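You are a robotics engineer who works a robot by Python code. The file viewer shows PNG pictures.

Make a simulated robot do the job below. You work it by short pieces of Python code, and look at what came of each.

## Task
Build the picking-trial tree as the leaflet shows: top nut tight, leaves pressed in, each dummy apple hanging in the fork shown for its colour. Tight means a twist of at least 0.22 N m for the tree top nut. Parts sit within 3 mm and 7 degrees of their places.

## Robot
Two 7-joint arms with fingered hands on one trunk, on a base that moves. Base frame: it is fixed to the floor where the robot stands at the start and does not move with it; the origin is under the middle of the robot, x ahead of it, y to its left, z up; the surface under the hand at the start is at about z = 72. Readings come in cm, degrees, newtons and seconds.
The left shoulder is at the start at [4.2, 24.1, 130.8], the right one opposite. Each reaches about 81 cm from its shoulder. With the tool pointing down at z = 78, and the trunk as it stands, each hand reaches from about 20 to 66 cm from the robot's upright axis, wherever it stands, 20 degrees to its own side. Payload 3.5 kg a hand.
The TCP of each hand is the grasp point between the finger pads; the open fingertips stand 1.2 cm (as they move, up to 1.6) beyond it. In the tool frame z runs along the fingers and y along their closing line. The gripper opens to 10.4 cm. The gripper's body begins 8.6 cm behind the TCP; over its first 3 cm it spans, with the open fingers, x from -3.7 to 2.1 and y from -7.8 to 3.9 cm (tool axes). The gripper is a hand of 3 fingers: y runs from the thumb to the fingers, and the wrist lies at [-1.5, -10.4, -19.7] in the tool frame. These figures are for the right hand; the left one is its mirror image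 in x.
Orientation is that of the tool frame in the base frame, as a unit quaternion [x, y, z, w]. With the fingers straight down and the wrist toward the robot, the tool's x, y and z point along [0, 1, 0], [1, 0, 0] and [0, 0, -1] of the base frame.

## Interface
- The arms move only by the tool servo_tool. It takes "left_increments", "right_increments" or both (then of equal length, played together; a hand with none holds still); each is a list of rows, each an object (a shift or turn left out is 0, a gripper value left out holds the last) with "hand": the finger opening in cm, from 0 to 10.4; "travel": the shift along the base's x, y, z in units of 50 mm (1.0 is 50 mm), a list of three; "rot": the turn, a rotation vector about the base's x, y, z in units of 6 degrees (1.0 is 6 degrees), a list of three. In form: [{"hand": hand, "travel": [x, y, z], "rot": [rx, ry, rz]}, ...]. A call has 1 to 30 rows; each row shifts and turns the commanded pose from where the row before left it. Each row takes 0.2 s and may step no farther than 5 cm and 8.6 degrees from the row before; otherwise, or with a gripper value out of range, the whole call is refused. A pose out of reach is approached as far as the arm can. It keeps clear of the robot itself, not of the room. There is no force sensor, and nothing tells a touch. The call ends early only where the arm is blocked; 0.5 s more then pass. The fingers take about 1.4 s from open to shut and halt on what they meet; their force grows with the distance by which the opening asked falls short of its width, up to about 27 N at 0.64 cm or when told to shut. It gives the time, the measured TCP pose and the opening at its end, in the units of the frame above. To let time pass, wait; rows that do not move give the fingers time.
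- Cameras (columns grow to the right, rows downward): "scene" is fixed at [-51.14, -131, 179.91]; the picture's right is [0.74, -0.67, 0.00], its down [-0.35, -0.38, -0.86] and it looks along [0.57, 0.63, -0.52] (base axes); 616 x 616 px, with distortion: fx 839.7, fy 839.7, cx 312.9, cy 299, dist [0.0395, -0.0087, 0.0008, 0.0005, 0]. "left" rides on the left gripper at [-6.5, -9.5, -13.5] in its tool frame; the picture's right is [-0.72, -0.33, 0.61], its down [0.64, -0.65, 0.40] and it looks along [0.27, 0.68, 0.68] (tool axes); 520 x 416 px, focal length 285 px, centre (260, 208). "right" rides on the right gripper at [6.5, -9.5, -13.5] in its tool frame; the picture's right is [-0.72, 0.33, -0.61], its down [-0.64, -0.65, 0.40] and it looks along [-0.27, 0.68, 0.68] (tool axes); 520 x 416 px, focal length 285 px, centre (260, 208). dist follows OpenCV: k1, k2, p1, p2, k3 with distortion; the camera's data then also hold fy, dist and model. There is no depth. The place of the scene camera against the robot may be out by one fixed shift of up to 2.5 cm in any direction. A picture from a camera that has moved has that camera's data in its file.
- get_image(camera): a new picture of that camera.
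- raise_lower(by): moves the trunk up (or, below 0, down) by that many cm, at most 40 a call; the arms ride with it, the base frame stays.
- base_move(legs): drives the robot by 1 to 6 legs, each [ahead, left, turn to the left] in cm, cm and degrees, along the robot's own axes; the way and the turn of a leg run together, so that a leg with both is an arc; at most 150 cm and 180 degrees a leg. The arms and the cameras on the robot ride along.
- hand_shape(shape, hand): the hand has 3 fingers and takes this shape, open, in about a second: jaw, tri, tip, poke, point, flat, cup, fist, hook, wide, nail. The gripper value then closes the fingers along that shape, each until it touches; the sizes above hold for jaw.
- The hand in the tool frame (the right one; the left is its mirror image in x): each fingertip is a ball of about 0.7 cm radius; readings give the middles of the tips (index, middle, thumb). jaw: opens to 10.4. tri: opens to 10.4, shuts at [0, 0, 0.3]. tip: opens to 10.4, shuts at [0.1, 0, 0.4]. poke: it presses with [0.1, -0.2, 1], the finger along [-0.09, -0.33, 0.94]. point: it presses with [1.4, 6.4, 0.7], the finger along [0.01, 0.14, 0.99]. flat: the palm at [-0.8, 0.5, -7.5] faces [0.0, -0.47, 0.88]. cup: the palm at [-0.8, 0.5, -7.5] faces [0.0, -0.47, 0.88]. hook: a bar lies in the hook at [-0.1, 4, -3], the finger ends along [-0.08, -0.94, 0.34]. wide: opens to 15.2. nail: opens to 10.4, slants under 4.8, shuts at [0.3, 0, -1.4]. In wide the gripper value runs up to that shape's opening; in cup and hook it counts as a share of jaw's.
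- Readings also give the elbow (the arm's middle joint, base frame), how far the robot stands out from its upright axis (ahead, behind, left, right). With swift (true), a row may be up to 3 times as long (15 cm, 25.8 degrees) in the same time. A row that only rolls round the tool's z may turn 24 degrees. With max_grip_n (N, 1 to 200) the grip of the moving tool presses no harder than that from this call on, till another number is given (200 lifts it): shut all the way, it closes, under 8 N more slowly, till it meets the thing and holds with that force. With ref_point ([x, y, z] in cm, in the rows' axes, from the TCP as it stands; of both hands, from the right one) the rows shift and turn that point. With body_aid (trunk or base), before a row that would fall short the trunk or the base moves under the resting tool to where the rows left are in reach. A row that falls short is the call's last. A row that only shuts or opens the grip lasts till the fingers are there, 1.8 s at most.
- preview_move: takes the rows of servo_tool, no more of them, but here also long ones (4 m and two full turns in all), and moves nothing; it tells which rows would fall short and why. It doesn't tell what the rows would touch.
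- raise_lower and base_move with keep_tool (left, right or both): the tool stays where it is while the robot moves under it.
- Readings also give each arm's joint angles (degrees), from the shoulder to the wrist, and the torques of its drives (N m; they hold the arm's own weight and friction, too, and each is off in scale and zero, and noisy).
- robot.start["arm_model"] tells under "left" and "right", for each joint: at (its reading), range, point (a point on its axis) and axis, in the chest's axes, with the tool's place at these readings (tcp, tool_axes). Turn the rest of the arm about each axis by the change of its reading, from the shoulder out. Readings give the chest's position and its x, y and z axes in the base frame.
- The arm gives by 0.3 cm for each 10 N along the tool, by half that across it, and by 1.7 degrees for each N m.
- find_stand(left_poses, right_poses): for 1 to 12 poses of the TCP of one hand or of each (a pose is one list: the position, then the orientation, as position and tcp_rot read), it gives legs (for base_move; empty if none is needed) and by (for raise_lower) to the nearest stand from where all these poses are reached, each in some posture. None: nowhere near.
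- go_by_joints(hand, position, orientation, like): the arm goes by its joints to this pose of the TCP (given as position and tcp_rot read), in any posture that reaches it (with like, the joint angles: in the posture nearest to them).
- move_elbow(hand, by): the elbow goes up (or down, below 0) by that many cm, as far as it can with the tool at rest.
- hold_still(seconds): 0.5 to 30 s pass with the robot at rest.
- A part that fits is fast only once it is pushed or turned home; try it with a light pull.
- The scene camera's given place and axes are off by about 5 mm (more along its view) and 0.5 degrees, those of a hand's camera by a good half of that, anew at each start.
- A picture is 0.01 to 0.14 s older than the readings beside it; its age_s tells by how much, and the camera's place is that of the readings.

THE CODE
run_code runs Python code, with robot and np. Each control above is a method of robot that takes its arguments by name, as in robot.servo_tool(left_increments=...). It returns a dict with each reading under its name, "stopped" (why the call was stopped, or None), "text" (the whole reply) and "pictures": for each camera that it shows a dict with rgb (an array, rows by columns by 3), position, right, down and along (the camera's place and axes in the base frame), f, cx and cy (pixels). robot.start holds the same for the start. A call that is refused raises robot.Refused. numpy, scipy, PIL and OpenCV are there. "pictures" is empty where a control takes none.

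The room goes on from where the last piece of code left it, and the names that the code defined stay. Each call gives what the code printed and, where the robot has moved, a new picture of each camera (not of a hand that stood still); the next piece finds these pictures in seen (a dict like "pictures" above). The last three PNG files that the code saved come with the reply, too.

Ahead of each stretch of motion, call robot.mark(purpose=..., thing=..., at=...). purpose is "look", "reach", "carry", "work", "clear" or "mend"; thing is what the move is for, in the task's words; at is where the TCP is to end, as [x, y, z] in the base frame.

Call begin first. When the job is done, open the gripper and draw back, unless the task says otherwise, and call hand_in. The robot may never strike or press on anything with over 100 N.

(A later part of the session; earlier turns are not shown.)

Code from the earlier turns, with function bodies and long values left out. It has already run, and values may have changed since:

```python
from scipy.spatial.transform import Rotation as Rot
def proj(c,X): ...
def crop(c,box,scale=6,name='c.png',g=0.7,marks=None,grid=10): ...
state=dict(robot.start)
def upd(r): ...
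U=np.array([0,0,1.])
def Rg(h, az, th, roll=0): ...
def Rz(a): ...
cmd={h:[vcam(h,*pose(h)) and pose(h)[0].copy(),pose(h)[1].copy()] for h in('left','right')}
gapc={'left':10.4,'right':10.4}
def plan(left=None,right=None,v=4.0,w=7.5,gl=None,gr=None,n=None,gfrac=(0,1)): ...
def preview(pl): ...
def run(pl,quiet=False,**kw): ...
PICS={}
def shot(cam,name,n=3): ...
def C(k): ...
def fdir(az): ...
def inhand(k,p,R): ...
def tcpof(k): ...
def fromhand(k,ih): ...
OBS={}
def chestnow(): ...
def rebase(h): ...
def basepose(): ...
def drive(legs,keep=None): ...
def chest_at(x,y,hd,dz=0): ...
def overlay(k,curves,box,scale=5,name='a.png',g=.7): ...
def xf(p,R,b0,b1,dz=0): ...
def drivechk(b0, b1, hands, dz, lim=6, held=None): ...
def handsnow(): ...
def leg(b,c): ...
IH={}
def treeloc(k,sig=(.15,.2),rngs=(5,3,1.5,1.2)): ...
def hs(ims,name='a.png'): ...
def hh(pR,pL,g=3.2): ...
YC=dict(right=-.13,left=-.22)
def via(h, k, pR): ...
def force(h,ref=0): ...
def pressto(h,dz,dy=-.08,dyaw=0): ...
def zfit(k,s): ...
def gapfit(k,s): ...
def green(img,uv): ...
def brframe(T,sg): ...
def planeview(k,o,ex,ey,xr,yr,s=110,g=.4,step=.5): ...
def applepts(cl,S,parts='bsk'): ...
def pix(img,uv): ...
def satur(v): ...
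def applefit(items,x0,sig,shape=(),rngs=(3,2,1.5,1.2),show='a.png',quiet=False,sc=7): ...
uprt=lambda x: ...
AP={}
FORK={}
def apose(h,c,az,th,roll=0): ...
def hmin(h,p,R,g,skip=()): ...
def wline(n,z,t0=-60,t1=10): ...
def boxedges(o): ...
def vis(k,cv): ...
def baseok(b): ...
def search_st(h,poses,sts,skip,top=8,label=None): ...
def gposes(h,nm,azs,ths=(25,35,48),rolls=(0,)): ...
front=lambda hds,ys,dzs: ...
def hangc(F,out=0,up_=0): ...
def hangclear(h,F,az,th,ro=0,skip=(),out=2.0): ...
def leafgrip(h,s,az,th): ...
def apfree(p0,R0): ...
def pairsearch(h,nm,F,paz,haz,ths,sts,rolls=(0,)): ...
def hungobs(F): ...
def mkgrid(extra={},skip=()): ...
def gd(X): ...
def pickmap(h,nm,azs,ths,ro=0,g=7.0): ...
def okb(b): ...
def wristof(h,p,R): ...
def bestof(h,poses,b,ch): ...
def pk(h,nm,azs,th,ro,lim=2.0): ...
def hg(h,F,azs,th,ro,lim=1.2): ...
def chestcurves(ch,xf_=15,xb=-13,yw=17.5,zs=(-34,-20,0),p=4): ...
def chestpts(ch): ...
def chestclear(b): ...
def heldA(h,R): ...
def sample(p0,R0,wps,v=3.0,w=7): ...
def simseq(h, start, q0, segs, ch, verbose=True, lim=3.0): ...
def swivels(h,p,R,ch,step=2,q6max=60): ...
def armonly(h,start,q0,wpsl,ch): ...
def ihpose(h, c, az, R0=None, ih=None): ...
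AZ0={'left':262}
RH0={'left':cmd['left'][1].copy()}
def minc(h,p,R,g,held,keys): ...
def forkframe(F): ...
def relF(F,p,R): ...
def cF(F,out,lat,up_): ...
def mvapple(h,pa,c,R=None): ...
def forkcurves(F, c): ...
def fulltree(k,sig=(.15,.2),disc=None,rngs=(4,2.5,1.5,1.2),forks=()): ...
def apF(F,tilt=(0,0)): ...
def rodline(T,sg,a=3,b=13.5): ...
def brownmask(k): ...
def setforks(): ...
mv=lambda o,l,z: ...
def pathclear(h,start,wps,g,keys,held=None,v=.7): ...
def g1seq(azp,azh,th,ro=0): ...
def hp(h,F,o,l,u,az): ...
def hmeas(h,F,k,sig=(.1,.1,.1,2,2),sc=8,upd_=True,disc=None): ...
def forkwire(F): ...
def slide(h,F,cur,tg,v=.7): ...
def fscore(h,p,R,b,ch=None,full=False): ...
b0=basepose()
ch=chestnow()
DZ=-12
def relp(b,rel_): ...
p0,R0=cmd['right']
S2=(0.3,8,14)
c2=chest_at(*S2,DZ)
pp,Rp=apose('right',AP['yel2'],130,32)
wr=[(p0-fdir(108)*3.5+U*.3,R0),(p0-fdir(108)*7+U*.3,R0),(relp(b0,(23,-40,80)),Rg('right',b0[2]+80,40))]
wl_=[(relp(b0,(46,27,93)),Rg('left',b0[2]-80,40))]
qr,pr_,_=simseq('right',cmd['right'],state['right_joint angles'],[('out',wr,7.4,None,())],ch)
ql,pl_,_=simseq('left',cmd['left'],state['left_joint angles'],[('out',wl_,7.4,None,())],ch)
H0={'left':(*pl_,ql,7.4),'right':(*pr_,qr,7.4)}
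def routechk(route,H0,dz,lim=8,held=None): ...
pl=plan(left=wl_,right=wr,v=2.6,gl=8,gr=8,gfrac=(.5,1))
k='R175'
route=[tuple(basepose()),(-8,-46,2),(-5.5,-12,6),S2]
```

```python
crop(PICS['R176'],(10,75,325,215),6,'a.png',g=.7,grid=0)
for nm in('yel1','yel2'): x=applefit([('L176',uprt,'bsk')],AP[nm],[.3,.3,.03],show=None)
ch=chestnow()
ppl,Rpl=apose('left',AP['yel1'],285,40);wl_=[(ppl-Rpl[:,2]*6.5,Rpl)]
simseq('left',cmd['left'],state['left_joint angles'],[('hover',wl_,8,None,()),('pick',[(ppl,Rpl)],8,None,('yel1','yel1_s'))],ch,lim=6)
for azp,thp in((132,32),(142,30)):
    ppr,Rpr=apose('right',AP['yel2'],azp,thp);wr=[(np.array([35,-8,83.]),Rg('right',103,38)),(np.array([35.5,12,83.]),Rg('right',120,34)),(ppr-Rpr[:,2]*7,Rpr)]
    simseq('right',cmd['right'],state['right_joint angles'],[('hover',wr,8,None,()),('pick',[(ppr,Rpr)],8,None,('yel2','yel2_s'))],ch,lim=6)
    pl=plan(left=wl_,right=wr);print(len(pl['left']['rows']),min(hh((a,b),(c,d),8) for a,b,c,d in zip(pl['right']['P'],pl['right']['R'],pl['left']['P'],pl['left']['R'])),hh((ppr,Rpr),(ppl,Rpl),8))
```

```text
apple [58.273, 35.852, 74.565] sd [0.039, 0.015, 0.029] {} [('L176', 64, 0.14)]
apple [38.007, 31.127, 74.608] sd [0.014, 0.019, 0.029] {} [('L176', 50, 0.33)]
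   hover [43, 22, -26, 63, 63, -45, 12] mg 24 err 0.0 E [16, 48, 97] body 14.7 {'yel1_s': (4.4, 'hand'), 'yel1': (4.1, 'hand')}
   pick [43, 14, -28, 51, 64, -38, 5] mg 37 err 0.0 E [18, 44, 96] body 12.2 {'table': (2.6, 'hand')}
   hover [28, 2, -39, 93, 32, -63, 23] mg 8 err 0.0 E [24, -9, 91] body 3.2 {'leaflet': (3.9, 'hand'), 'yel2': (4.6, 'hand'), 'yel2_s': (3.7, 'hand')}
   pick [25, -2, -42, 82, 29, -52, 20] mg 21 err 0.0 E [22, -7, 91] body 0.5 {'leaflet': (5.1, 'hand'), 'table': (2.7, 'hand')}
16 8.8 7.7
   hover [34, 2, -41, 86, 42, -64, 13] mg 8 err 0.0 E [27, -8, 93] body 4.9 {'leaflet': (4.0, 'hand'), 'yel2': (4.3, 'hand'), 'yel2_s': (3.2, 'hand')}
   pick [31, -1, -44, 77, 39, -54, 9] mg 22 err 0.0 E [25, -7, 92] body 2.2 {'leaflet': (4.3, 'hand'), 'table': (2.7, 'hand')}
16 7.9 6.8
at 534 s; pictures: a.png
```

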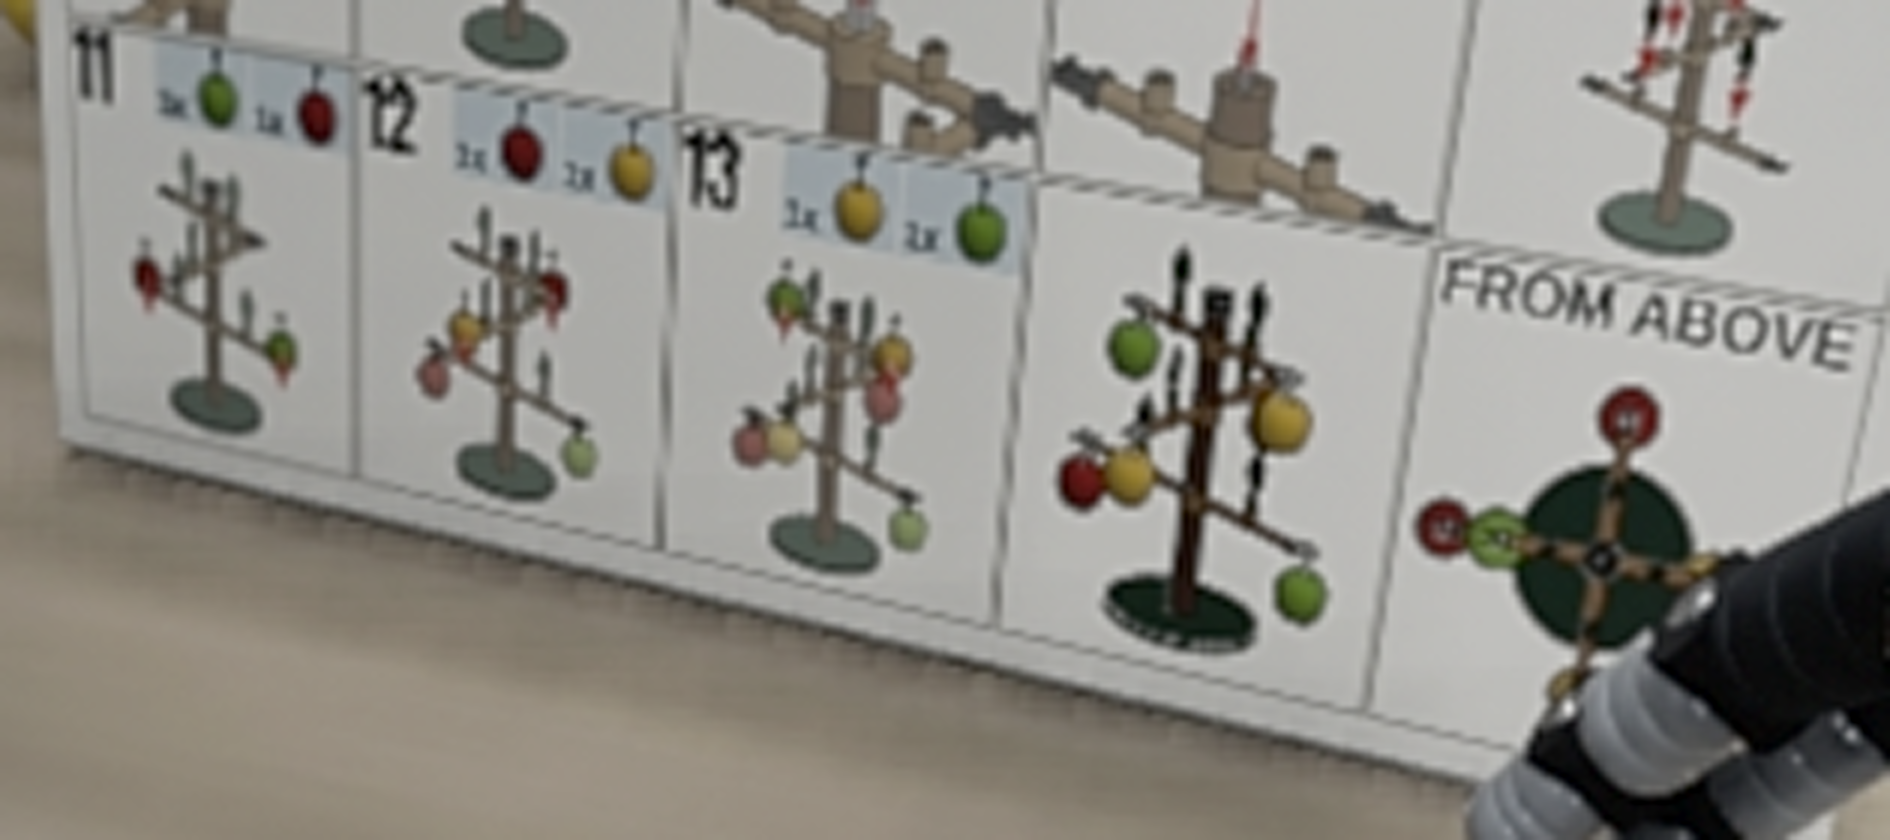

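```python
AZR,THR=137,32
ppr,Rpr=apose('right',AP['yel2'],AZR,THR);wr=[(np.array([34.5,-8,83.]),Rg('right',105,38)),(np.array([35,12,83.]),Rg('right',122,34)),(ppr-Rpr[:,2]*7,Rpr)]
simseq('right',cmd['right'],state['right_joint angles'],[('hover',wr,8,None,())],ch,lim=6)
pl=plan(left=wl_,right=wr);preview(pl);run(pl)
shot('left','L177');shot('right','R177')
xl_=applefit([('L177',uprt,'bsk')],AP['yel1'],[.4,.4,.03],show='a.png');xr_=applefit([('R177',uprt,'bsk')],AP['yel2'],[.4,.4,.03],show='b.png')
print(tcpof('L177')[0],cmd['left'][0],tcpof('R177')[0],cmd['right'][0],state['chest position'])
```

```text
hover [31, 3, -40, 89, 39, -63, 18] mg 8 err 0.0 E [26, -9, 92] body 4.3 {'leaflet': (4.2, 'hand'), 'yel2': (4.4, 'hand'), 'yel2_s': (3.4, 'hand')}
every row is in reach
left fingertips at the last pose, as now bent (base frame): [[62.0, 40.5, 79.8], [61.7, 41.7, 78.7], [52.7, 38.5, 79.5]]
right fingertips at the last pose, as now bent (base frame): [[43.3, 32.9, 80.7], [44.3, 31.9, 79.8], [37.2, 25.6, 80.5]]
left read [57.13 40.01 79.84] read-cmd [-0.1   0.    0.05] rot err [-0.14  0.13 -0.09] gap 8.0 q [42.5, 21.4, -25.7, 62.8, 63.2, -45.7, 12.2] elbow [15.94, 47.63, 96.74]
right read [40.43 28.94 80.74] read-cmd [-0.22  0.06 -0.02] rot err [ 0.04  0.18 -0.07] gap 8.02 q [37.2, 8.3, -49.8, 89.1, 43.0, -56.6, 25.6] elbow [29.05, -11.35, 93.35]
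apple [58.156, 36.035, 74.604] sd [0.021, 0.011, 0.026] {} [('L177', 60, 0.34)]
apple [38.086, 31.065, 74.637] sd [0.008, 0.02, 0.027] {} [('R177', 58, 0.35)]
[57.1  40.   79.77] [57.23 40.01 79.79] [40.48 28.94 80.71] [40.65 28.88 80.76] [4.65, 9.73, 119.11]
at 538 s; pictures: scene, right, left, a.png, b.png
```

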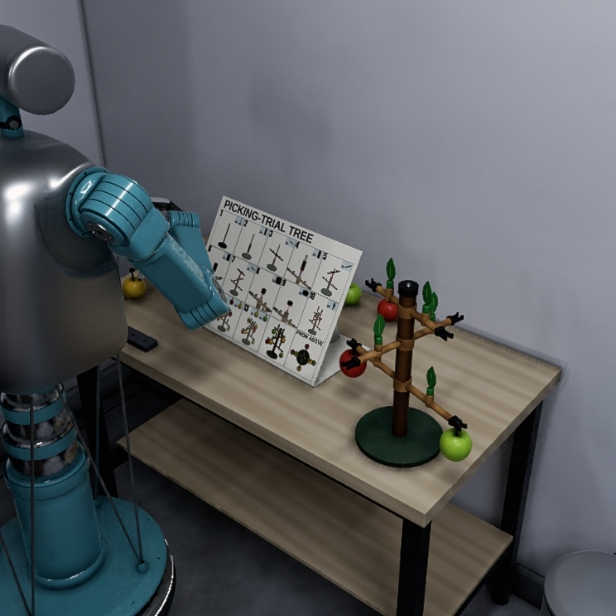

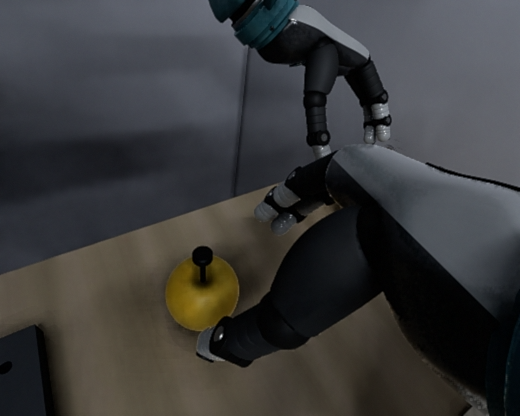

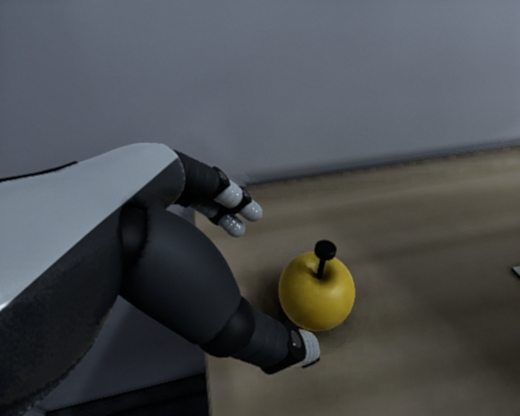

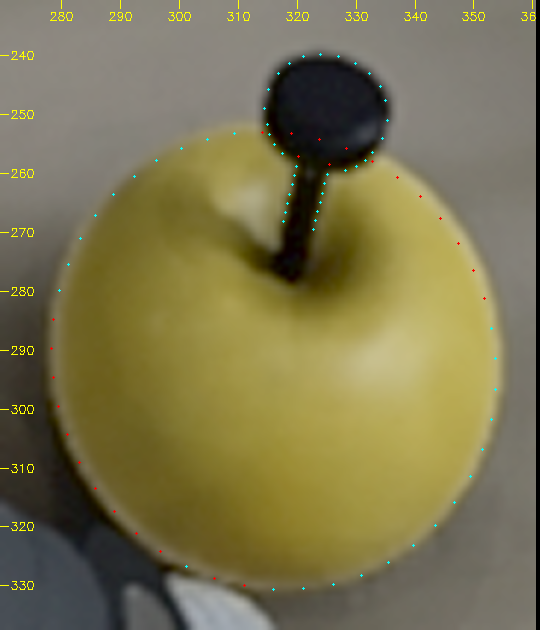

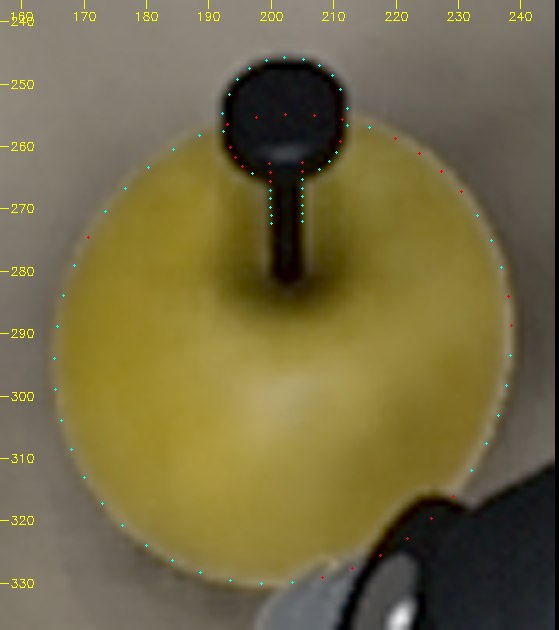

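```python
YC['right']=-0.02;YC['left']=-0.1
cl_=np.r_[xl_[:2],74.58];cr_=np.r_[xr_[:2],74.6]
pL=via('left','L177',apose('left',cl_,285,40));pR=via('right','R177',apose('right',cr_,AZR,THR))
simseq('right',cmd['right'],state['right_joint angles'],[('pick',[pR],8,None,('yel2','yel2_s'))],chestnow(),lim=6)
pl=plan(left=[pL],right=[pR],v=2.0);preview(pl);run(pl)
shot('left','L178');shot('right','R178')
xl_=applefit([('L178',uprt,'bsk')],cl_,[.3,.3,.02],show='a.png');xr_=applefit([('R178',uprt,'bsk')],cr_,[.3,.3,.02],show='b.png')
print(inhand('L178',xl_[:3],np.eye(3))[0],inhand('R178',xr_[:3],np.eye(3))[0])
```

```text
pick [34, 4, -53, 79, 40, -48, 22] mg 27 err 0.0 E [27, -9, 92] body 5.0 {'leaflet': (4.2, 'hand'), 'table': (2.7, 'hand')}
every row is in reach
left fingertips at the last pose, as now bent (base frame): [[63.2, 36.5, 74.9], [62.8, 37.7, 73.8], [53.9, 34.5, 74.6]]
right fingertips at the last pose, as now bent (base frame): [[40.8, 35.1, 74.8], [41.9, 34.1, 73.9], [34.8, 27.8, 74.6]]
left read [58.54 36.04 74.83] read-cmd [ 0.14  0.03 -0.01] rot err [-0.15  0.19  0.06] gap 8.0 q [43.8, 13.5, -27.0, 50.4, 63.9, -38.2, 4.6] elbow [17.96, 43.86, 96.13]
right read [38.08 31.21 74.84] read-cmd [-0.12  0.14 -0.04] rot err [ 0.25  0.1  -0.13] gap 8.02 q [33.5, 3.8, -52.7, 79.2, 39.9, -47.5, 22.1] elbow [26.65, -9.18, 92.26]
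apple [58.161, 36.001, 74.597] sd [0.02, 0.006, 0.018] {} [('L178', 44, 0.36)]
apple [38.213, 31.103, 74.626] sd [0.013, 0.019, 0.019] {} [('R178', 34, 0.57)]
[ 0.14 -0.23  0.08] [-0.14 -0.06  0.16]
at 540 s; pictures: scene, right, left, a.png, b.png
```

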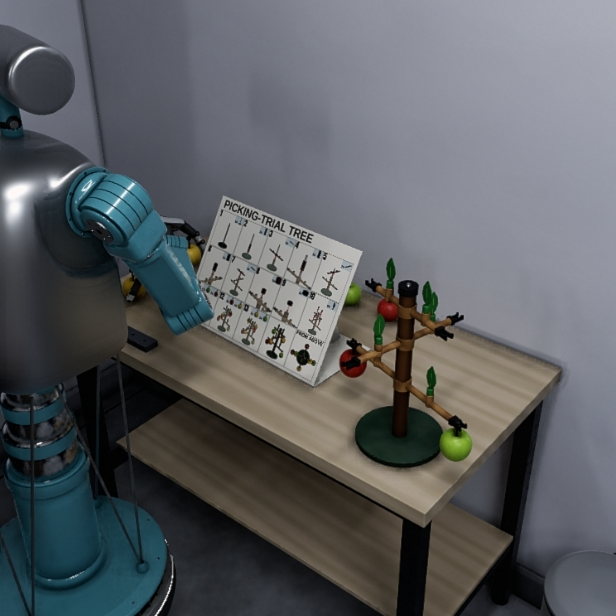

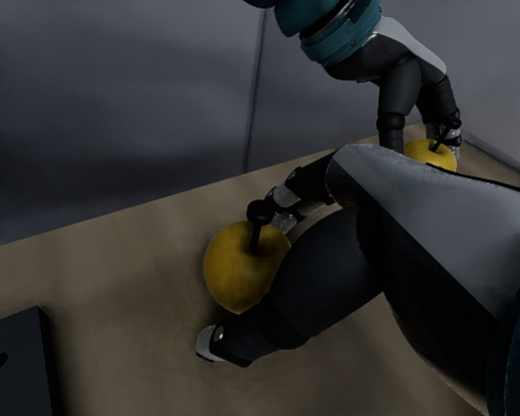

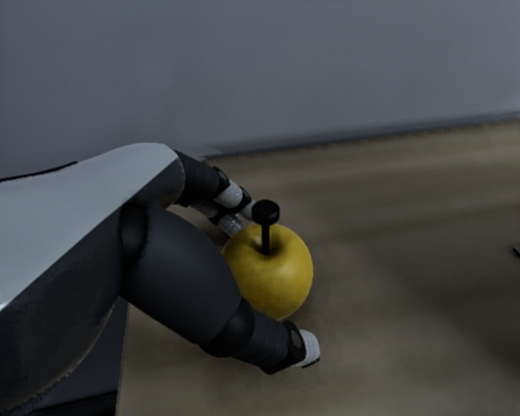

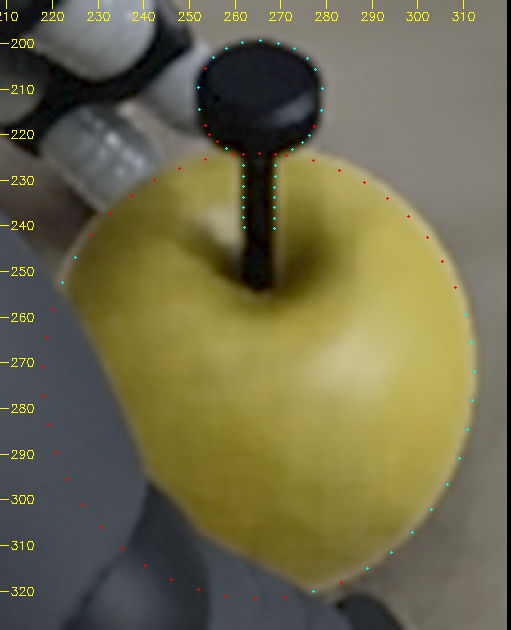

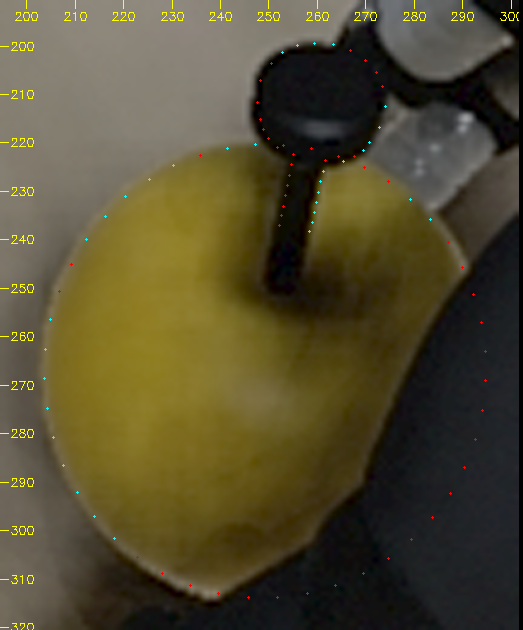

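```python
r=upd(robot.servo_tool(left_increments=[dict(hand=4.5)],right_increments=[dict(hand=4.5)],max_grip_n=15));gapc['left']=gapc['right']=4.5
print(state['left_finger_gap'],state['right_finger_gap'],r['stopped'])
shot('left','L179');shot('right','R179')
for h,k,c,nm in(('left','L179',xl_[:3],'a.png'),('right','R179',xr_[:3],'b.png')):
    pf=apfree(np.array(c),np.eye(3));x=applefit([(k,pf,'bsk')],[0]*5,[.15,.15,.02,2,2],show=nm);IH[h]=inhand(k,*pf(x));print(IH[h][0])
```

```text
4.78 4.7 None
apple [0.29, 0.026, 0.026, -0.631, -1.75] sd [0.029, 0.013, 0.019, 0.189, 0.297] {} [('L179', 50, 0.21)]
[0.04 0.06 0.1 ]
apple [-0.112, -0.131, 0.004, 1.933, 0.879] sd [0.016, 0.025, 0.02, 0.275, 0.231] {} [('R179', 35, 0.18)]
[-0.15 -0.24  0.15]
at 541 s; pictures: scene, right, left, a.png, b.png
```

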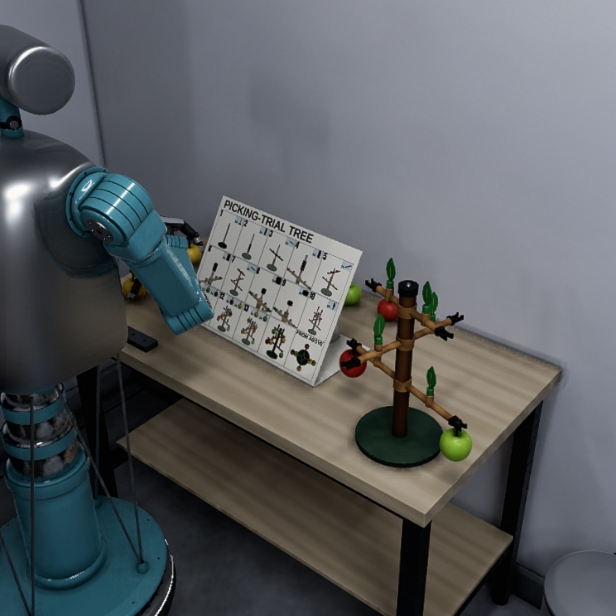

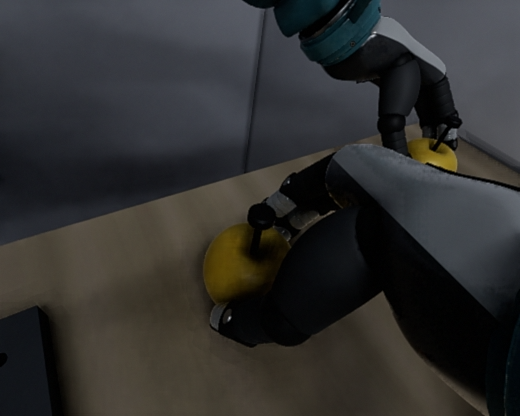

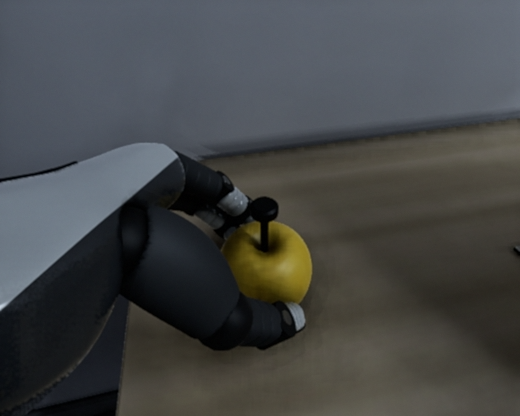

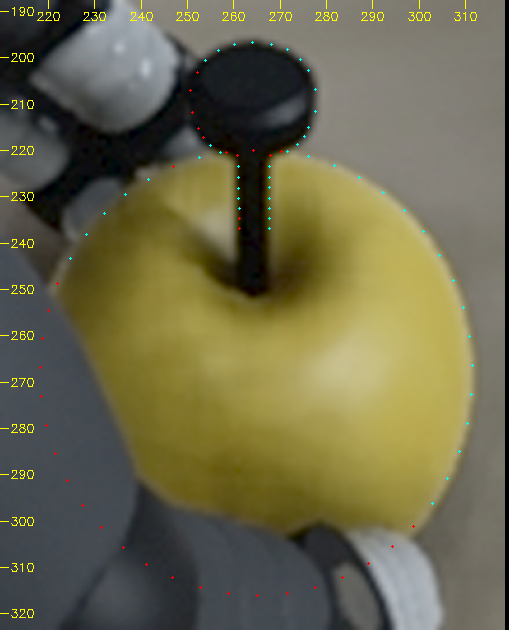

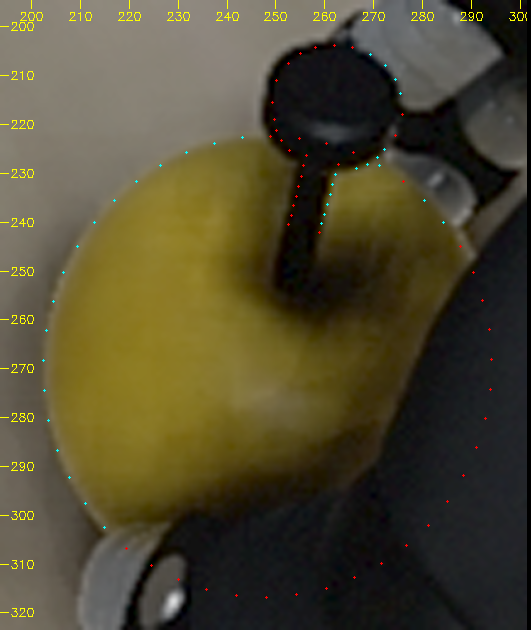

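```python
for kk in('yel1','yel1_s','yel2','yel2_s'): OBS.pop(kk)
AZ0['left']=285;AZ0['right']=AZR
for h in('left','right'):
    # level the apple: rotate the hand so that the measured stem is upright
    zs=cmd[h][1]@IH[h][1][:,2];RH0[h]=Rot.align_vectors([U],[zs])[0].as_matrix()@cmd[h][1];print(h,np.degrees(np.arccos(zs[2])))
HD={h:heldA(h,RH0[h]) for h in('left','right')}
def Raz(h,az): return Rz(az-AZ0[h])@RH0[h]
b0=basepose();ch=chestnow();pl0,pr0=cmd['left'][0],cmd['right'][0]
wr=[(pr0+[0,-.5,3],cmd['right'][1]),(np.array([35,15,83.]),Raz('right',122)),(np.array([34,-6,83.]),Raz('right',104)),(relp(b0,(24,-38,81)),Raz('right',b0[2]+78))]
wl_=[(pl0+[-.5,0,3],cmd['left'][1]),(np.array([47,38,86.]),Raz('left',293)),(relp(b0,(42,16,90)),Raz('left',b0[2]-70))]
qr,pr_,_=simseq('right',cmd['right'],state['right_joint angles'],[('out',wr,4.8,HD['right'],('table',))],ch,lim=6)
ql,pl_,_=simseq('left',cmd['left'],state['left_joint angles'],[('out',wl_,4.8,HD['left'],('table',))],ch,lim=6)
pl=plan(left=wl_,right=wr);print(len(pl['left']['rows']),min(hh((a,b),(c,d),5) for a,b,c,d in zip(pl['right']['P'],pl['right']['R'],pl['left']['P'],pl['left']['R'])))
for S3 in((-12,-52,22,-12),(-12,-50,15,-4),(-14,-58,20,-12),(-14,-52,20,-6),(-16,-56,15,-12),(-10,-60,28,-12),(-16,-48,15,-8)):
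  for az in(305,312):
    st=xf(*pl_,b0,S3,S3[3]+12);c3=chest_at(*S3)
    q,_,inf=simseq('left',st,ql,[('to',[hp('left','MN',7,-2,.75,az),hp('left','MN',2.4,0,.75,az)],4.8,None,()),('in',[hp('left','MN',0,0,.75,az)],4.8,None,())],c3,verbose=False,lim=3)
    print(S3,az,inf[0][3],inf[0][-2],*inf[1][1:])
```

```text
left 2.1369710381958007
right 1.9715335038287614
   out [-66, 44, 36, 126, 88, -23, -1] mg 0 err 14.4 E [-1, -39, 111] body 4.6 {'leaflet': (5.4, 'hand')}
   out [3, 32, -13, 139, 21, -72, 70] mg 5 err 0.0 E [-3, 49, 93] body 10.6 {}
17 7.2
(-12, -52, 22, -12) 305 1 -4.1 [23, -10, -49, 111, -14, -81, 75] mg 13 err 0.0 E [-3, -31, 91] body -3.9 {'t2': (1.8, 'hand')}
(-12, -52, 22, -12) 312 0 -6.2 [21, -14, -50, 109, -22, -83, 79] mg 9 err 0.0 E [-3, -33, 91] body -5.9 {'t2': (1.9, 'hand')}
(-12, -50, 15, -4) 305 7 -5.5 [12, -8, -43, 102, -20, -66, 78] mg 15 err 0.0 E [-6, -30, 98] body -5.3 {'t2': (1.8, 'hand')}
(-12, -50, 15, -4) 312 7 -7.7 [10, -11, -43, 101, -29, -67, 83] mg 12 err 0.0 E [-7, -32, 98] body -7.4 {'t2': (1.9, 'hand')}
(-14, -58, 20, -12) 305 2 0.9 [27, -2, -41, 113, -4, -80, 73] mg 21 err 0.0 E [-4, -32, 91] body 1.0 {'t2': (1.8, 'hand')}
(-14, -58, 20, -12) 312 1 -1.2 [25, -5, -42, 113, -13, -83, 77] mg 18 err 0.0 E [-4, -34, 91] body -1.0 {'t2': (1.9, 'hand')}
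(-14, -52, 20, -6) 305 6 -4.5 [19, -9, -44, 99, -14, -67, 75] mg 14 err 0.0 E [-6, -31, 97] body -4.5 {'t2': (1.8, 'hand')}
(-14, -52, 20, -6) 312 5 -6.7 [17, -13, -45, 98, -23, -69, 81] mg 10 err 0.0 E [-7, -33, 97] body -6.7 {'t2': (1.9, 'hand')}
(-16, -56, 15, -12) 305 2 1.0 [27, -2, -39, 112, -6, -81, 75] mg 21 err 0.0 E [-3, -31, 91] body 1.2 {'t2': (1.8, 'hand')}
(-16, -56, 15, -12) 312 2 -1.1 [25, -5, -41, 112, -15, -83, 80] mg 18 err 0.0 E [-3, -33, 91] body -0.7 {'t2': (1.9, 'hand')}
(-10, -60, 28, -12) 305 0 0.2 [25, -3, -45, 116, -1, -80, 69] mg 20 err 0.0 E [-4, -33, 90] body 0.0 {'t2': (1.8, 'hand')}
(-10, -60, 28, -12) 312 0 -1.9 [22, -6, -46, 116, -11, -82, 74] mg 17 err 0.0 E [-4, -36, 90] body -2.1 {'t2': (1.9, 'hand')}
(-16, -48, 15, -8) 305 5 -5.2 [22, -12, -44, 98, -18, -72, 79] mg 11 err 0.0 E [-4, -29, 95] body -4.6 {'t2': (1.8, 'hand')}
(-16, -48, 15, -8) 312 4 -7.2 [20, -16, -45, 96, -27, -74, 85] mg 7 err 0.0 E [-5, -31, 96] body -6.5 {'t2': (1.9, 'hand')}
at 541 s; pictures: none, as the robot has not moved
```

```python
for end,az,mid in(((27,-36,79),85,((36,14,80.),(37,-6,79.5))),((28,-32,79),90,((36,14,80.),(37.5,-4,79.5))),((26,-34,78),95,((36,14,79.5),(37,-6,78.5)))):
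    wr=[(pr0+[0,-.5,2.5],cmd['right'][1]),(np.array(mid[0]),Raz('right',124)),(np.array(mid[1]),Raz('right',112)),(relp(b0,end),Raz('right',b0[2]+az))]
    qr,pr_,_=simseq('right',cmd['right'],state['right_joint angles'],[('out',wr,4.8,HD['right'],())],ch,lim=6);preview(plan(right=wr))
for rel_,az in(((44,18,88),-72),((46,20,88),-75)):
  wl_=[(pl0+[-.5,0,3],cmd['left'][1]),(np.array([48,38,85.]),Raz('left',293)),(relp(b0,rel_),Raz('left',b0[2]+az))]
  ql,pl_,_=simseq('left',cmd['left'],state['left_joint angles'],[('out',wl_,4.8,HD['left'],('table',))],ch,lim=6)
  for S3 in((-12,-62,22,-12),(-13,-66,22,-12),(-10,-68,28,-12),(-16,-60,15,-12)):
    st=xf(*pl_,b0,S3,S3[3]+12);c3=chest_at(*S3);az=303
    q,_,inf=simseq('left',st,ql,[('to',[hp('left','MN',7,-2,.75,az),hp('left','MN',2.4,0,.75,az)],4.8,None,()),('in',[hp('left','MN',0,0,.75,az)],4.8,None,())],c3,verbose=False,lim=3)
    print('    ',S3,st[0].round(0),inf[0][3],inf[0][-2],*inf[1][1:])
```

```text
out [-66, 20, 83, 144, 25, 33, 72] mg 0 err 48.9 E [-10, -32, 111] body 5.7 {'table': (4.2, 'held'), 'leaflet': (3.3, 'hand'), 'leaffoot': (5.9, 'hand')}
every row is in reach
right fingertips at the last pose, as now bent (base frame): [[38.0, -18.4, 78.9], [38.1, -19.9, 78.0], [31.9, -20.0, 78.8]]
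   out [-66, 72, 23, 124, 45, -6, 49] mg 0 err 1.6 E [13, -43, 114] body 5.7 {'table': (4.1, 'held'), 'leaflet': (3.2, 'hand'), 'leaffoot': (5.7, 'hand')}
every row is in reach
right fingertips at the last pose, as now bent (base frame): [[37.9, -14.1, 78.9], [38.1, -15.5, 78.0], [31.9, -16.1, 78.7]]
   out [-66, 54, 30, 126, -81, 17, 149] mg 0 err 23.4 E [4, -41, 112] body 5.7 {'table': (4.1, 'held'), 'leaflet': (3.0, 'hand'), 'leaffoot': (5.1, 'hand'), 'holder': (5.9, 'held')}
every row is in reach
right fingertips at the last pose, as now bent (base frame): [[36.3, -16.2, 77.9], [36.6, -17.7, 77.0], [30.5, -18.9, 77.7]]
   out [3, 34, -11, 132, 28, -65, 65] mg 12 err 0.0 E [-3, 50, 93] body 12.8 {}
     (-12, -62, 22, -12) [ 22. -29.  88.] 5 3.6 [26, 4, -38, 118, 4, -80, 69] mg 26 err 0.0 E [-4, -33, 91] body 3.4 {'t2': (1.7, 'hand')}
     (-13, -66, 22, -12) [ 21. -33.  88.] 7 6.5 [28, 9, -34, 116, 11, -78, 67] mg 28 err 0.0 E [-5, -34, 91] body 6.2 {'t2': (1.7, 'hand')}
     (-10, -68, 28, -12) [ 20. -31.  88.] 7 6.6 [28, 9, -37, 117, 14, -77, 65] mg 27 err 0.0 E [-5, -35, 91] body 6.2 {'t2': (1.7, 'hand')}
     (-16, -60, 15, -12) [ 22. -31.  88.] 7 4.1 [28, 4, -35, 115, 2, -79, 72] mg 27 err 0.0 E [-3, -31, 91] body 4.2 {'t2': (1.7, 'hand')}
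   out [7, 38, -10, 126, 37, -61, 59] mg 18 err 0.0 E [-2, 52, 95] body 12.8 {}
     (-12, -62, 22, -12) [ 23. -26.  88.] 7 3.8 [26, 4, -39, 118, 4, -80, 70] mg 26 err 0.0 E [-4, -32, 91] body 3.7 {'t2': (1.7, 'hand')}
     (-13, -66, 22, -12) [ 22. -30.  88.] 10 6.8 [29, 9, -35, 116, 11, -77, 68] mg 28 err 0.0 E [-5, -33, 91] body 6.5 {'t2': (1.7, 'hand')}
     (-10, -68, 28, -12) [ 21. -29.  88.] 9 6.8 [29, 9, -37, 117, 14, -77, 65] mg 27 err 0.0 E [-5, -35, 91] body 6.4 {'t2': (1.7, 'hand')}
     (-16, -60, 15, -12) [ 23. -29.  88.] 9 4.5 [28, 5, -36, 115, 2, -79, 72] mg 28 err 0.0 E [-3, -31, 91] body 4.5 {'t2': (1.7, 'hand')}
at 541 s; pictures: scene
```

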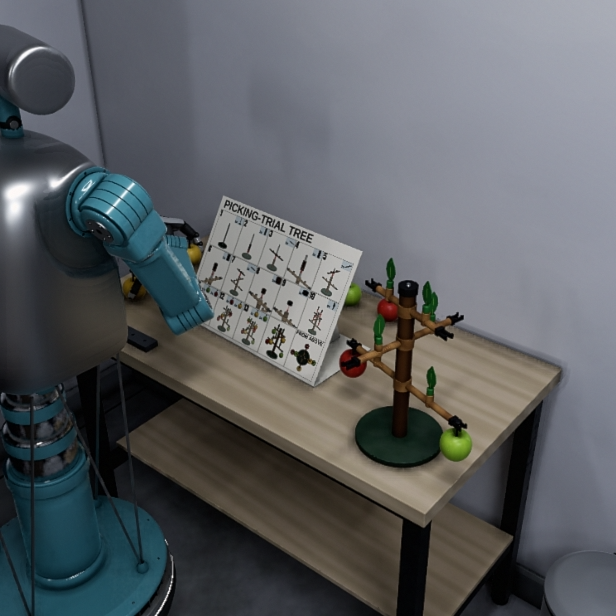

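```python
S3=(-16,-61,16)
wl_=[(pl0+[-.5,0,3],cmd['left'][1]),(np.array([48,38,85.]),Raz('left',293)),(relp(b0,(45,20,88)),Raz('left',b0[2]-74))]
ql,pl_,_=simseq('left',cmd['left'],state['left_joint angles'],[('out',wl_,4.8,HD['left'],('table',))],ch,lim=6)
for end,az in(((35,-20,80),95),((35,-14,80),98),((34,-24,79),90)):
    wr=[(pr0+[0,-.5,2.5],cmd['right'][1]),(np.array([36,16,80.]),Raz('right',125)),(relp(b0,end),Raz('right',b0[2]+az))]
    qr,pr_,_=simseq('right',cmd['right'],state['right_joint angles'],[('out',wr,4.8,HD['right'],())],ch,lim=6)
    routechk([tuple(b0),(-10,-14,-2),(-17,-40,0),S3],{'left':(*pl_,ql,4.8),'right':(*pr_,qr,4.8)},DZ,lim=9,held=HD);print(xf(*pr_,b0,S3)[0],hh(xf(*pr_,b0,S3),hp('left','MN',0,0,0,303),5))
```

```text
out [4, 38, -9, 128, 35, -61, 61] mg 16 err 0.0 E [-3, 51, 95] body 12.8 {}
   out [-10, 57, -19, 128, 38, -38, 49] mg 15 err 0.0 E [16, -38, 102] body 5.6 {'table': (4.1, 'held'), 'leaflet': (2.1, 'hand'), 'leaffoot': (5.3, 'held'), 'strut': (5.5, 'hand')}
drive {('right', 'table'): (5.0, 'held', 0), ('right', 'leaflet'): (2.1, 'hand', 0), ('right', 'leaffoot'): (5.3, 'held', 0), ('right', 'strut'): (5.5, 'hand', 0), ('base', 'dcab'): (6.6, 0), ('base', 'carton'): (21.5, 13), ('axis', 'table'): (23.4, 0), ('left', 'leaflet'): (6.7, 'hand', 9), ('left', 'strut'): (8.4, 'hand', 11), ('right', 't2'): (8.2, 'hand', 13)}
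drive {('right', 'table'): (6.9, 'hand', 0), ('right', 't2'): (7.2, 'hand', 3), ('base', 'dcab'): (24.5, 0), ('base', 'carton'): (10.9, 13), ('axis', 'table'): (36.7, 0)}
drive {('base', 'dcab'): (49.2, 0), ('base', 'carton'): (8.8, 10), ('axis', 'table'): (47.3, 0)}
[ 23.16 -70.58  80.  ] 19.6
   out [-2, 47, -27, 130, 32, -48, 48] mg 14 err 0.0 E [17, -34, 97] body 5.6 {'table': (4.0, 'held'), 'leaflet': (3.0, 'hand'), 'leaffoot': (5.8, 'held')}
drive {('right', 'table'): (5.0, 'held', 0), ('right', 'leaflet'): (3.0, 'hand', 0), ('right', 'leaffoot'): (5.8, 'held', 0), ('right', 'strut'): (6.4, 'hand', 0), ('right', 'holder'): (8.6, 'held', 0), ('base', 'dcab'): (6.6, 0), ('base', 'carton'): (21.5, 13), ('axis', 'table'): (23.4, 0), ('left', 'leaflet'): (6.7, 'hand', 9), ('left', 'strut'): (8.4, 'hand', 11)}
drive {('right', 'table'): (6.3, 'held', 0), ('base', 'dcab'): (24.5, 0), ('base', 'carton'): (10.9, 13), ('axis', 'table'): (36.7, 0), ('right', 't2'): (8.1, 'hand', 6)}
drive {('base', 'dcab'): (49.2, 0), ('base', 'carton'): (8.8, 10), ('axis', 'table'): (47.3, 0)}
[ 21.5  -64.81  80.  ] 14.4
   out [-21, 61, -11, 127, 36, -30, 53] mg 14 err 0.0 E [14, -40, 104] body 5.7 {'table': (4.1, 'held'), 'leaflet': (2.0, 'hand'), 'leaffoot': (4.6, 'held')}
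drive {('right', 'table'): (4.0, 'held', 0), ('right', 'leaflet'): (2.0, 'hand', 0), ('right', 'leaffoot'): (4.6, 'held', 0), ('right', 'strut'): (6.1, 'hand', 0), ('base', 'dcab'): (6.6, 0), ('base', 'carton'): (21.5, 13), ('axis', 'table'): (23.4, 0), ('left', 'leaflet'): (6.7, 'hand', 9), ('right', 't2'): (7.9, 'hand', 12), ('left', 'strut'): (8.4, 'hand', 11)}
drive {('right', 'table'): (6.9, 'hand', 0), ('right', 't2'): (8.2, 'hand', 0), ('base', 'dcab'): (24.5, 0), ('base', 'carton'): (10.9, 13), ('axis', 'table'): (36.7, 0)}
drive {('base', 'dcab'): (49.2, 0), ('base', 'carton'): (8.8, 10), ('axis', 'table'): (47.3, 0)}
[ 23.3 -74.7  79. ] 24.1
at 541 s; pictures: none, as the robot has not moved
```

```python
wr=[(pr0+[0,-.5,2.5],cmd['right'][1]),(np.array([35,16,80.]),Raz('right',125)),(relp(b0,(32.5,-19,80)),Raz('right',b0[2]+94))]
qr,pr_,_=simseq('right',cmd['right'],state['right_joint angles'],[('out',wr,4.8,HD['right'],())],ch,lim=6)
route=[tuple(b0),(-11,-16,0),S3];routechk(route,{'left':(*pl_,ql,4.8),'right':(*pr_,qr,4.8)},DZ,lim=9,held=HD)
pl=plan(left=wl_,right=wr,v=3.5);preview(pl)
robot.mark(purpose='carry',thing='yellow dummy apples to the tree (near middle fork first)',at=[31.3,-47.6,91.0])
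run(pl)
shot('left','L180');shot('right','R180')
for h,k,nm in(('left','L180','a.png'),('right','R180','b.png')):
    p,R=fromhand(k,IH[h]);x=applefit([(k,apfree(p,R),'bsk')],[0]*5,[.03,.03,.03,2,2],show=nm)
```

```text
out [-16, 56, -17, 133, 31, -38, 53] mg 11 err 0.0 E [14, -38, 102] body 5.7 {'table': (4.2, 'held'), 'leaflet': (4.3, 'hand'), 'holder': (5.5, 'held')}
drive {('right', 'table'): (5.0, 'held', 0), ('right', 'leaflet'): (4.4, 'hand', 0), ('right', 'leaffoot'): (6.5, 'hand', 0), ('right', 'strut'): (8.2, 'hand', 0), ('base', 'dcab'): (6.6, 0), ('base', 'carton'): (20.3, 13), ('axis', 'table'): (23.4, 0), ('left', 'leaflet'): (7.7, 'hand', 8), ('left', 'dcab'): (8.8, 'upper', 9)}
drive {('right', 'table'): (8.2, 'hand', 0), ('base', 'dcab'): (26.3, 0), ('base', 'carton'): (8.9, 13), ('axis', 'table'): (38.0, 0), ('right', 't2'): (8.7, 'hand', 2)}
every row is in reach
left fingertips at the last pose, as now bent (base frame): [[42.1, 39.9, 88.0], [41.4, 41.1, 86.9], [36.3, 37.2, 87.9]]
right fingertips at the last pose, as now bent (base frame): [[38.9, -0.2, 79.9], [39.3, -1.6, 79.0], [33.1, -2.7, 79.7]]
left read [38.81 38.92 87.95] read-cmd [-0.08 -0.09 -0.05] rot err [-0.37 -0.04 -0.09] gap 4.75 q [4.4, 38.3, -8.7, 128.4, 35.3, -61.4, 61.2] elbow [-2.62, 51.47, 94.67]
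right read [36.39 -1.8  80.01] read-cmd [0.05 0.07 0.01] rot err [ 0.37 -0.06  0.26] gap 4.68 q [-16.1, 56.2, -17.4, 132.8, 30.9, -38.0, 53.5] elbow [14.0, -37.95, 101.58]
apple [-0.029, 0.028, 0.021, -0.269, 0.191] sd [0.022, 0.012, 0.023, 0.188, 0.271] {} [('L180', 52, 0.24)]
apple [0.037, -0.05, 0.011, 0.159, -0.625] sd [0.018, 0.017, 0.025, 0.223, 0.261] {} [('R180', 39, 0.33)]
at 545 s; pictures: scene, right, left, a.png, b.png
```

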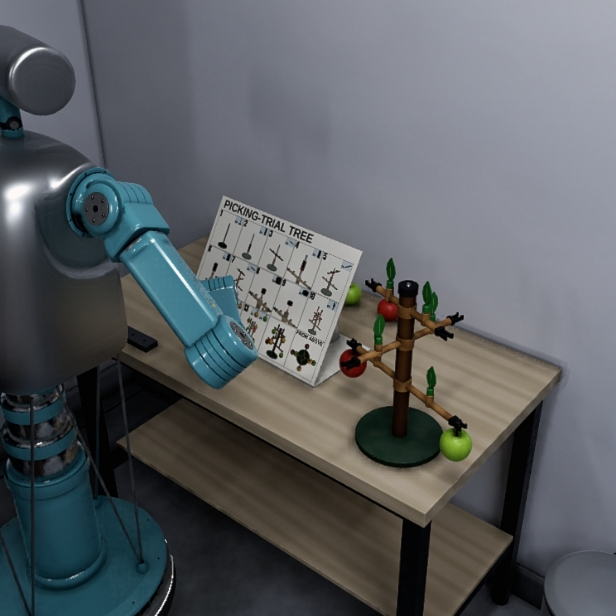

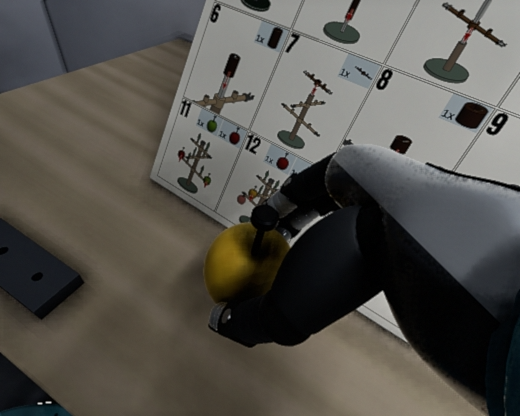

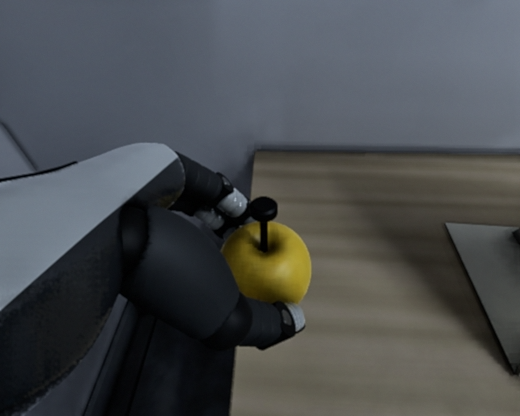

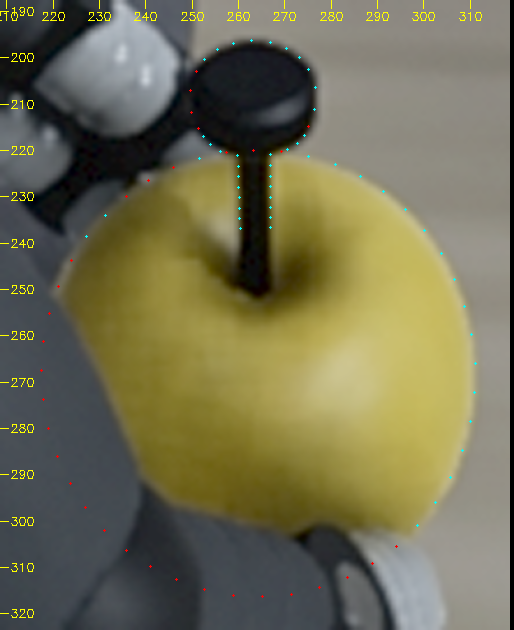

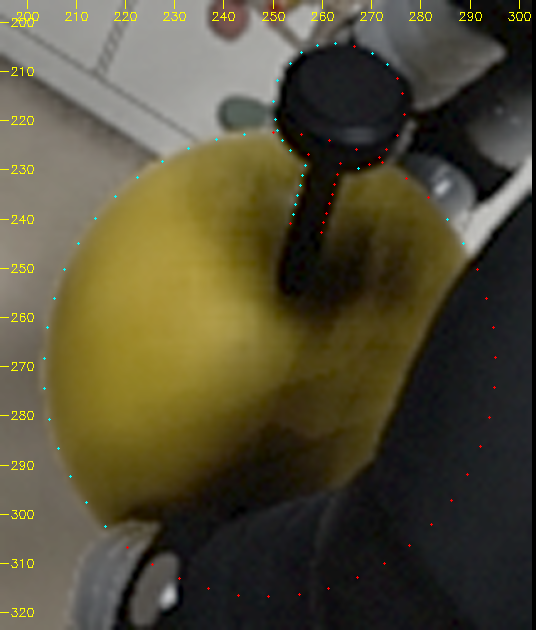

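```python
S3=(-15,-62,18);route=[tuple(basepose()),(-10.5,-16,0),S3];routechk(route,handsnow(),DZ,lim=9,held=HD)
drive([leg(a,b) for a,b in zip(route[:-1],route[1:])])
for h in('left','right'): rebase(h)
shot('left','L181');shot('right','R181');shot('scene','S181')
for k in('L181','R181'): fulltree(k,disc=lambda u,v:(u>0));print(tcpof(k)[0],cmd[PICS[k]['cam']][0])
ims=[]
for k in('L181','R181'):
    u=proj(C(k),FORK['MN'][0]);print(u)
    if 0<u[0]<520 and 0<u[1]<416: ims.append(overlay(k,forkwire('MN'),(u[0]-35,u[1]-35,u[0]+35,u[1]+35),9,None,.45))
if ims: hs(ims,'a.png')
```

```text
drive {('right', 'table'): (5.0, 'held', 0), ('right', 'leaflet'): (4.5, 'hand', 0), ('right', 'leaffoot'): (6.6, 'hand', 0), ('right', 'strut'): (8.2, 'hand', 0), ('base', 'dcab'): (6.6, 0), ('base', 'carton'): (20.7, 13), ('axis', 'table'): (23.4, 0), ('left', 'leaflet'): (7.6, 'hand', 8)}
drive {('right', 'table'): (8.0, 'hand', 0), ('base', 'dcab'): (26.4, 0), ('base', 'carton'): (9.7, 13), ('axis', 'table'): (37.5, 0), ('right', 't2'): (8.2, 'hand', 2)}
base [ 0.17  8.58 14.2 ] -> [-15.52 -62.55  18.3 ] stopped None chest [-10.43, -60.71, 118.89] t 549.1
left read [ 21.56 -29.02  88.06] read-cmd [0.64 0.41 0.06] rot err [-0.21  0.   -0.16] gap 4.75 q [4.4, 38.3, -8.7, 128.4, 35.4, -61.3, 61.1] elbow [-20.68, -19.53, 94.68]
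right read [ 21.86 -69.8   79.94] read-cmd [ 0.56  0.58 -0.06] rot err [ 0.17 -0.08  0.26] gap 4.68 q [-16.1, 56.0, -17.4, 132.9, 30.6, -38.4, 53.5] elbow [2.3, -107.82, 101.54]
locate L181 [ 0.07  0.16  0.06 -0.05  0.07  0.1 ] [257, 104, 27, 0, 0, 14] med 0.23
[ 21.56 -29.06  87.81] [ 21.56 -29.02  88.06]
locate R181 [ 0.02  0.18  0.09 -0.3  -0.05  0.1 ] [30, 109, 38, 0, 0, 13] med 0.23
[ 21.9  -69.77  79.75] [ 21.86 -69.8   79.94]
[619.94 101.48]
[ 174.44 -117.52]
at 549 s; pictures: scene, right, left
```

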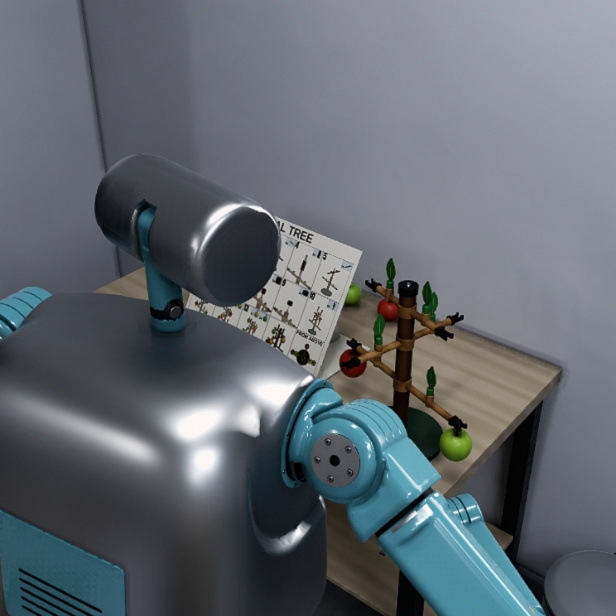

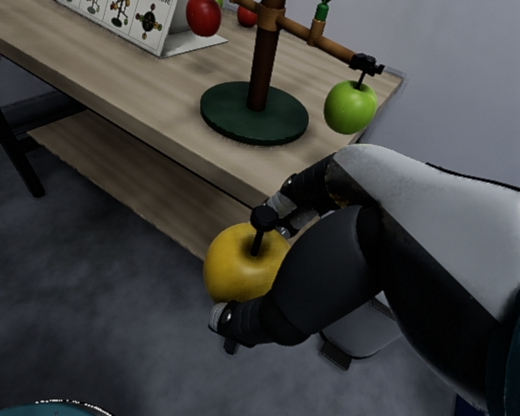

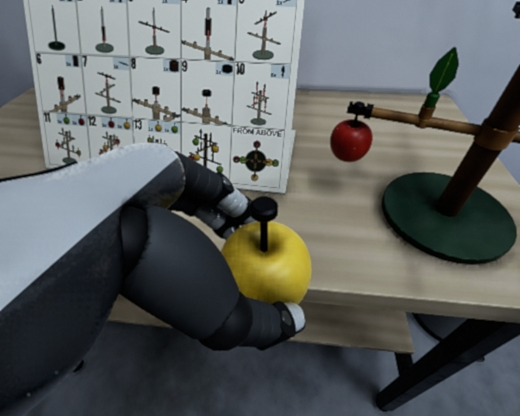

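```python
h='left';k='L181';p,R=fromhand(k,IH[h]);x=applefit([(k,apfree(p,R),'bsk')],[0]*5,[.03,.03,.03,2,2],show=None);IH[h]=inhand(k,*apfree(p,R)(x))
def level(h):
    zs=RH0[h]@IH[h][1][:,2];RH0[h]=Rot.align_vectors([U],[zs])[0].as_matrix()@RH0[h];print('levelled by',np.degrees(np.arccos(min(1,zs[2]))).round(1))
level(h);AZ=306
wl_=[hp(h,'MN',8,-5,.2,AZ-3),hp(h,'MN',4.5,-.7,.7,AZ),hp(h,'MN',2.5,0,.75,AZ)];wl_=[(p+[0,0,.15],R) for p,R in wl_];print([w[0].round(1) for w in wl_])
simseq(h,cmd[h],state['left_joint angles'],[('to',wl_,4.8,HD[h],()),('in',[hp(h,'MN',0,0,.75,AZ)],4.8,None,())],chestnow(),lim=5)
pl=plan(left=wl_,v=3.0);preview(pl);run(pl)
r_,hk=hmeas(h,'MN','L182',sig=(.03,.03,.03,2,2))
```

```text
apple [-0.022, 0.039, 0.028, -0.01, 0.131] sd [0.022, 0.012, 0.022, 0.182, 0.265] {} [('L181', 53, 0.19)]
levelled by 0.1
[array([ 26.2, -42. ,  90.5]), array([ 29.2, -46.7,  91. ]), array([ 31.1, -47.6,  91.1])]
   to [26, 6, -37, 120, 2, -81, 73] mg 12 err 0.0 E [-6, -32, 91] body 4.5 {'t2': (0.6, 'held')}
   in [29, 4, -36, 114, 2, -79, 73] mg 27 err 0.0 E [-4, -33, 91] body 4.4 {'t2': (1.8, 'hand'), 't2s1': (3.4, 'hand'), 'lfMn': (4.2, 'hand')}
every row is in reach
left fingertips at the last pose, as now bent (base frame): [[34.2, -46.3, 91.0], [33.4, -45.3, 89.9], [28.7, -49.7, 90.9]]
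left read [ 31.19 -47.73  90.93] read-cmd [ 0.05 -0.15 -0.16] rot err [-0.11  0.16 -0.15] gap 4.75 q [30.6, 12.3, -42.8, 119.4, 4.5, -80.6, 81.9] elbow [-4.69, -28.86, 91.85]
locate L182 [ 0.02  0.04 -0.03 -0.03  0.06 -0.12] [129, 48, 30, 21, 30] med 0.18
tcp [ 31.02 -47.65  90.85] cmd [ 31.14 -47.58  91.09]
apple [-0.005, -0.012, 0.014, -0.197, -0.174] sd [0.027, 0.016, 0.025, 0.227, 0.374] {} [('L182', 32, 0.2)]
MN stem at fork level (out,lat) [2.61 0.09] knob underside over prongs 0.68 tilt (out,lat) deg [ 0.  -0.1]
at 551 s; pictures: scene, left, a.png, b.png
```

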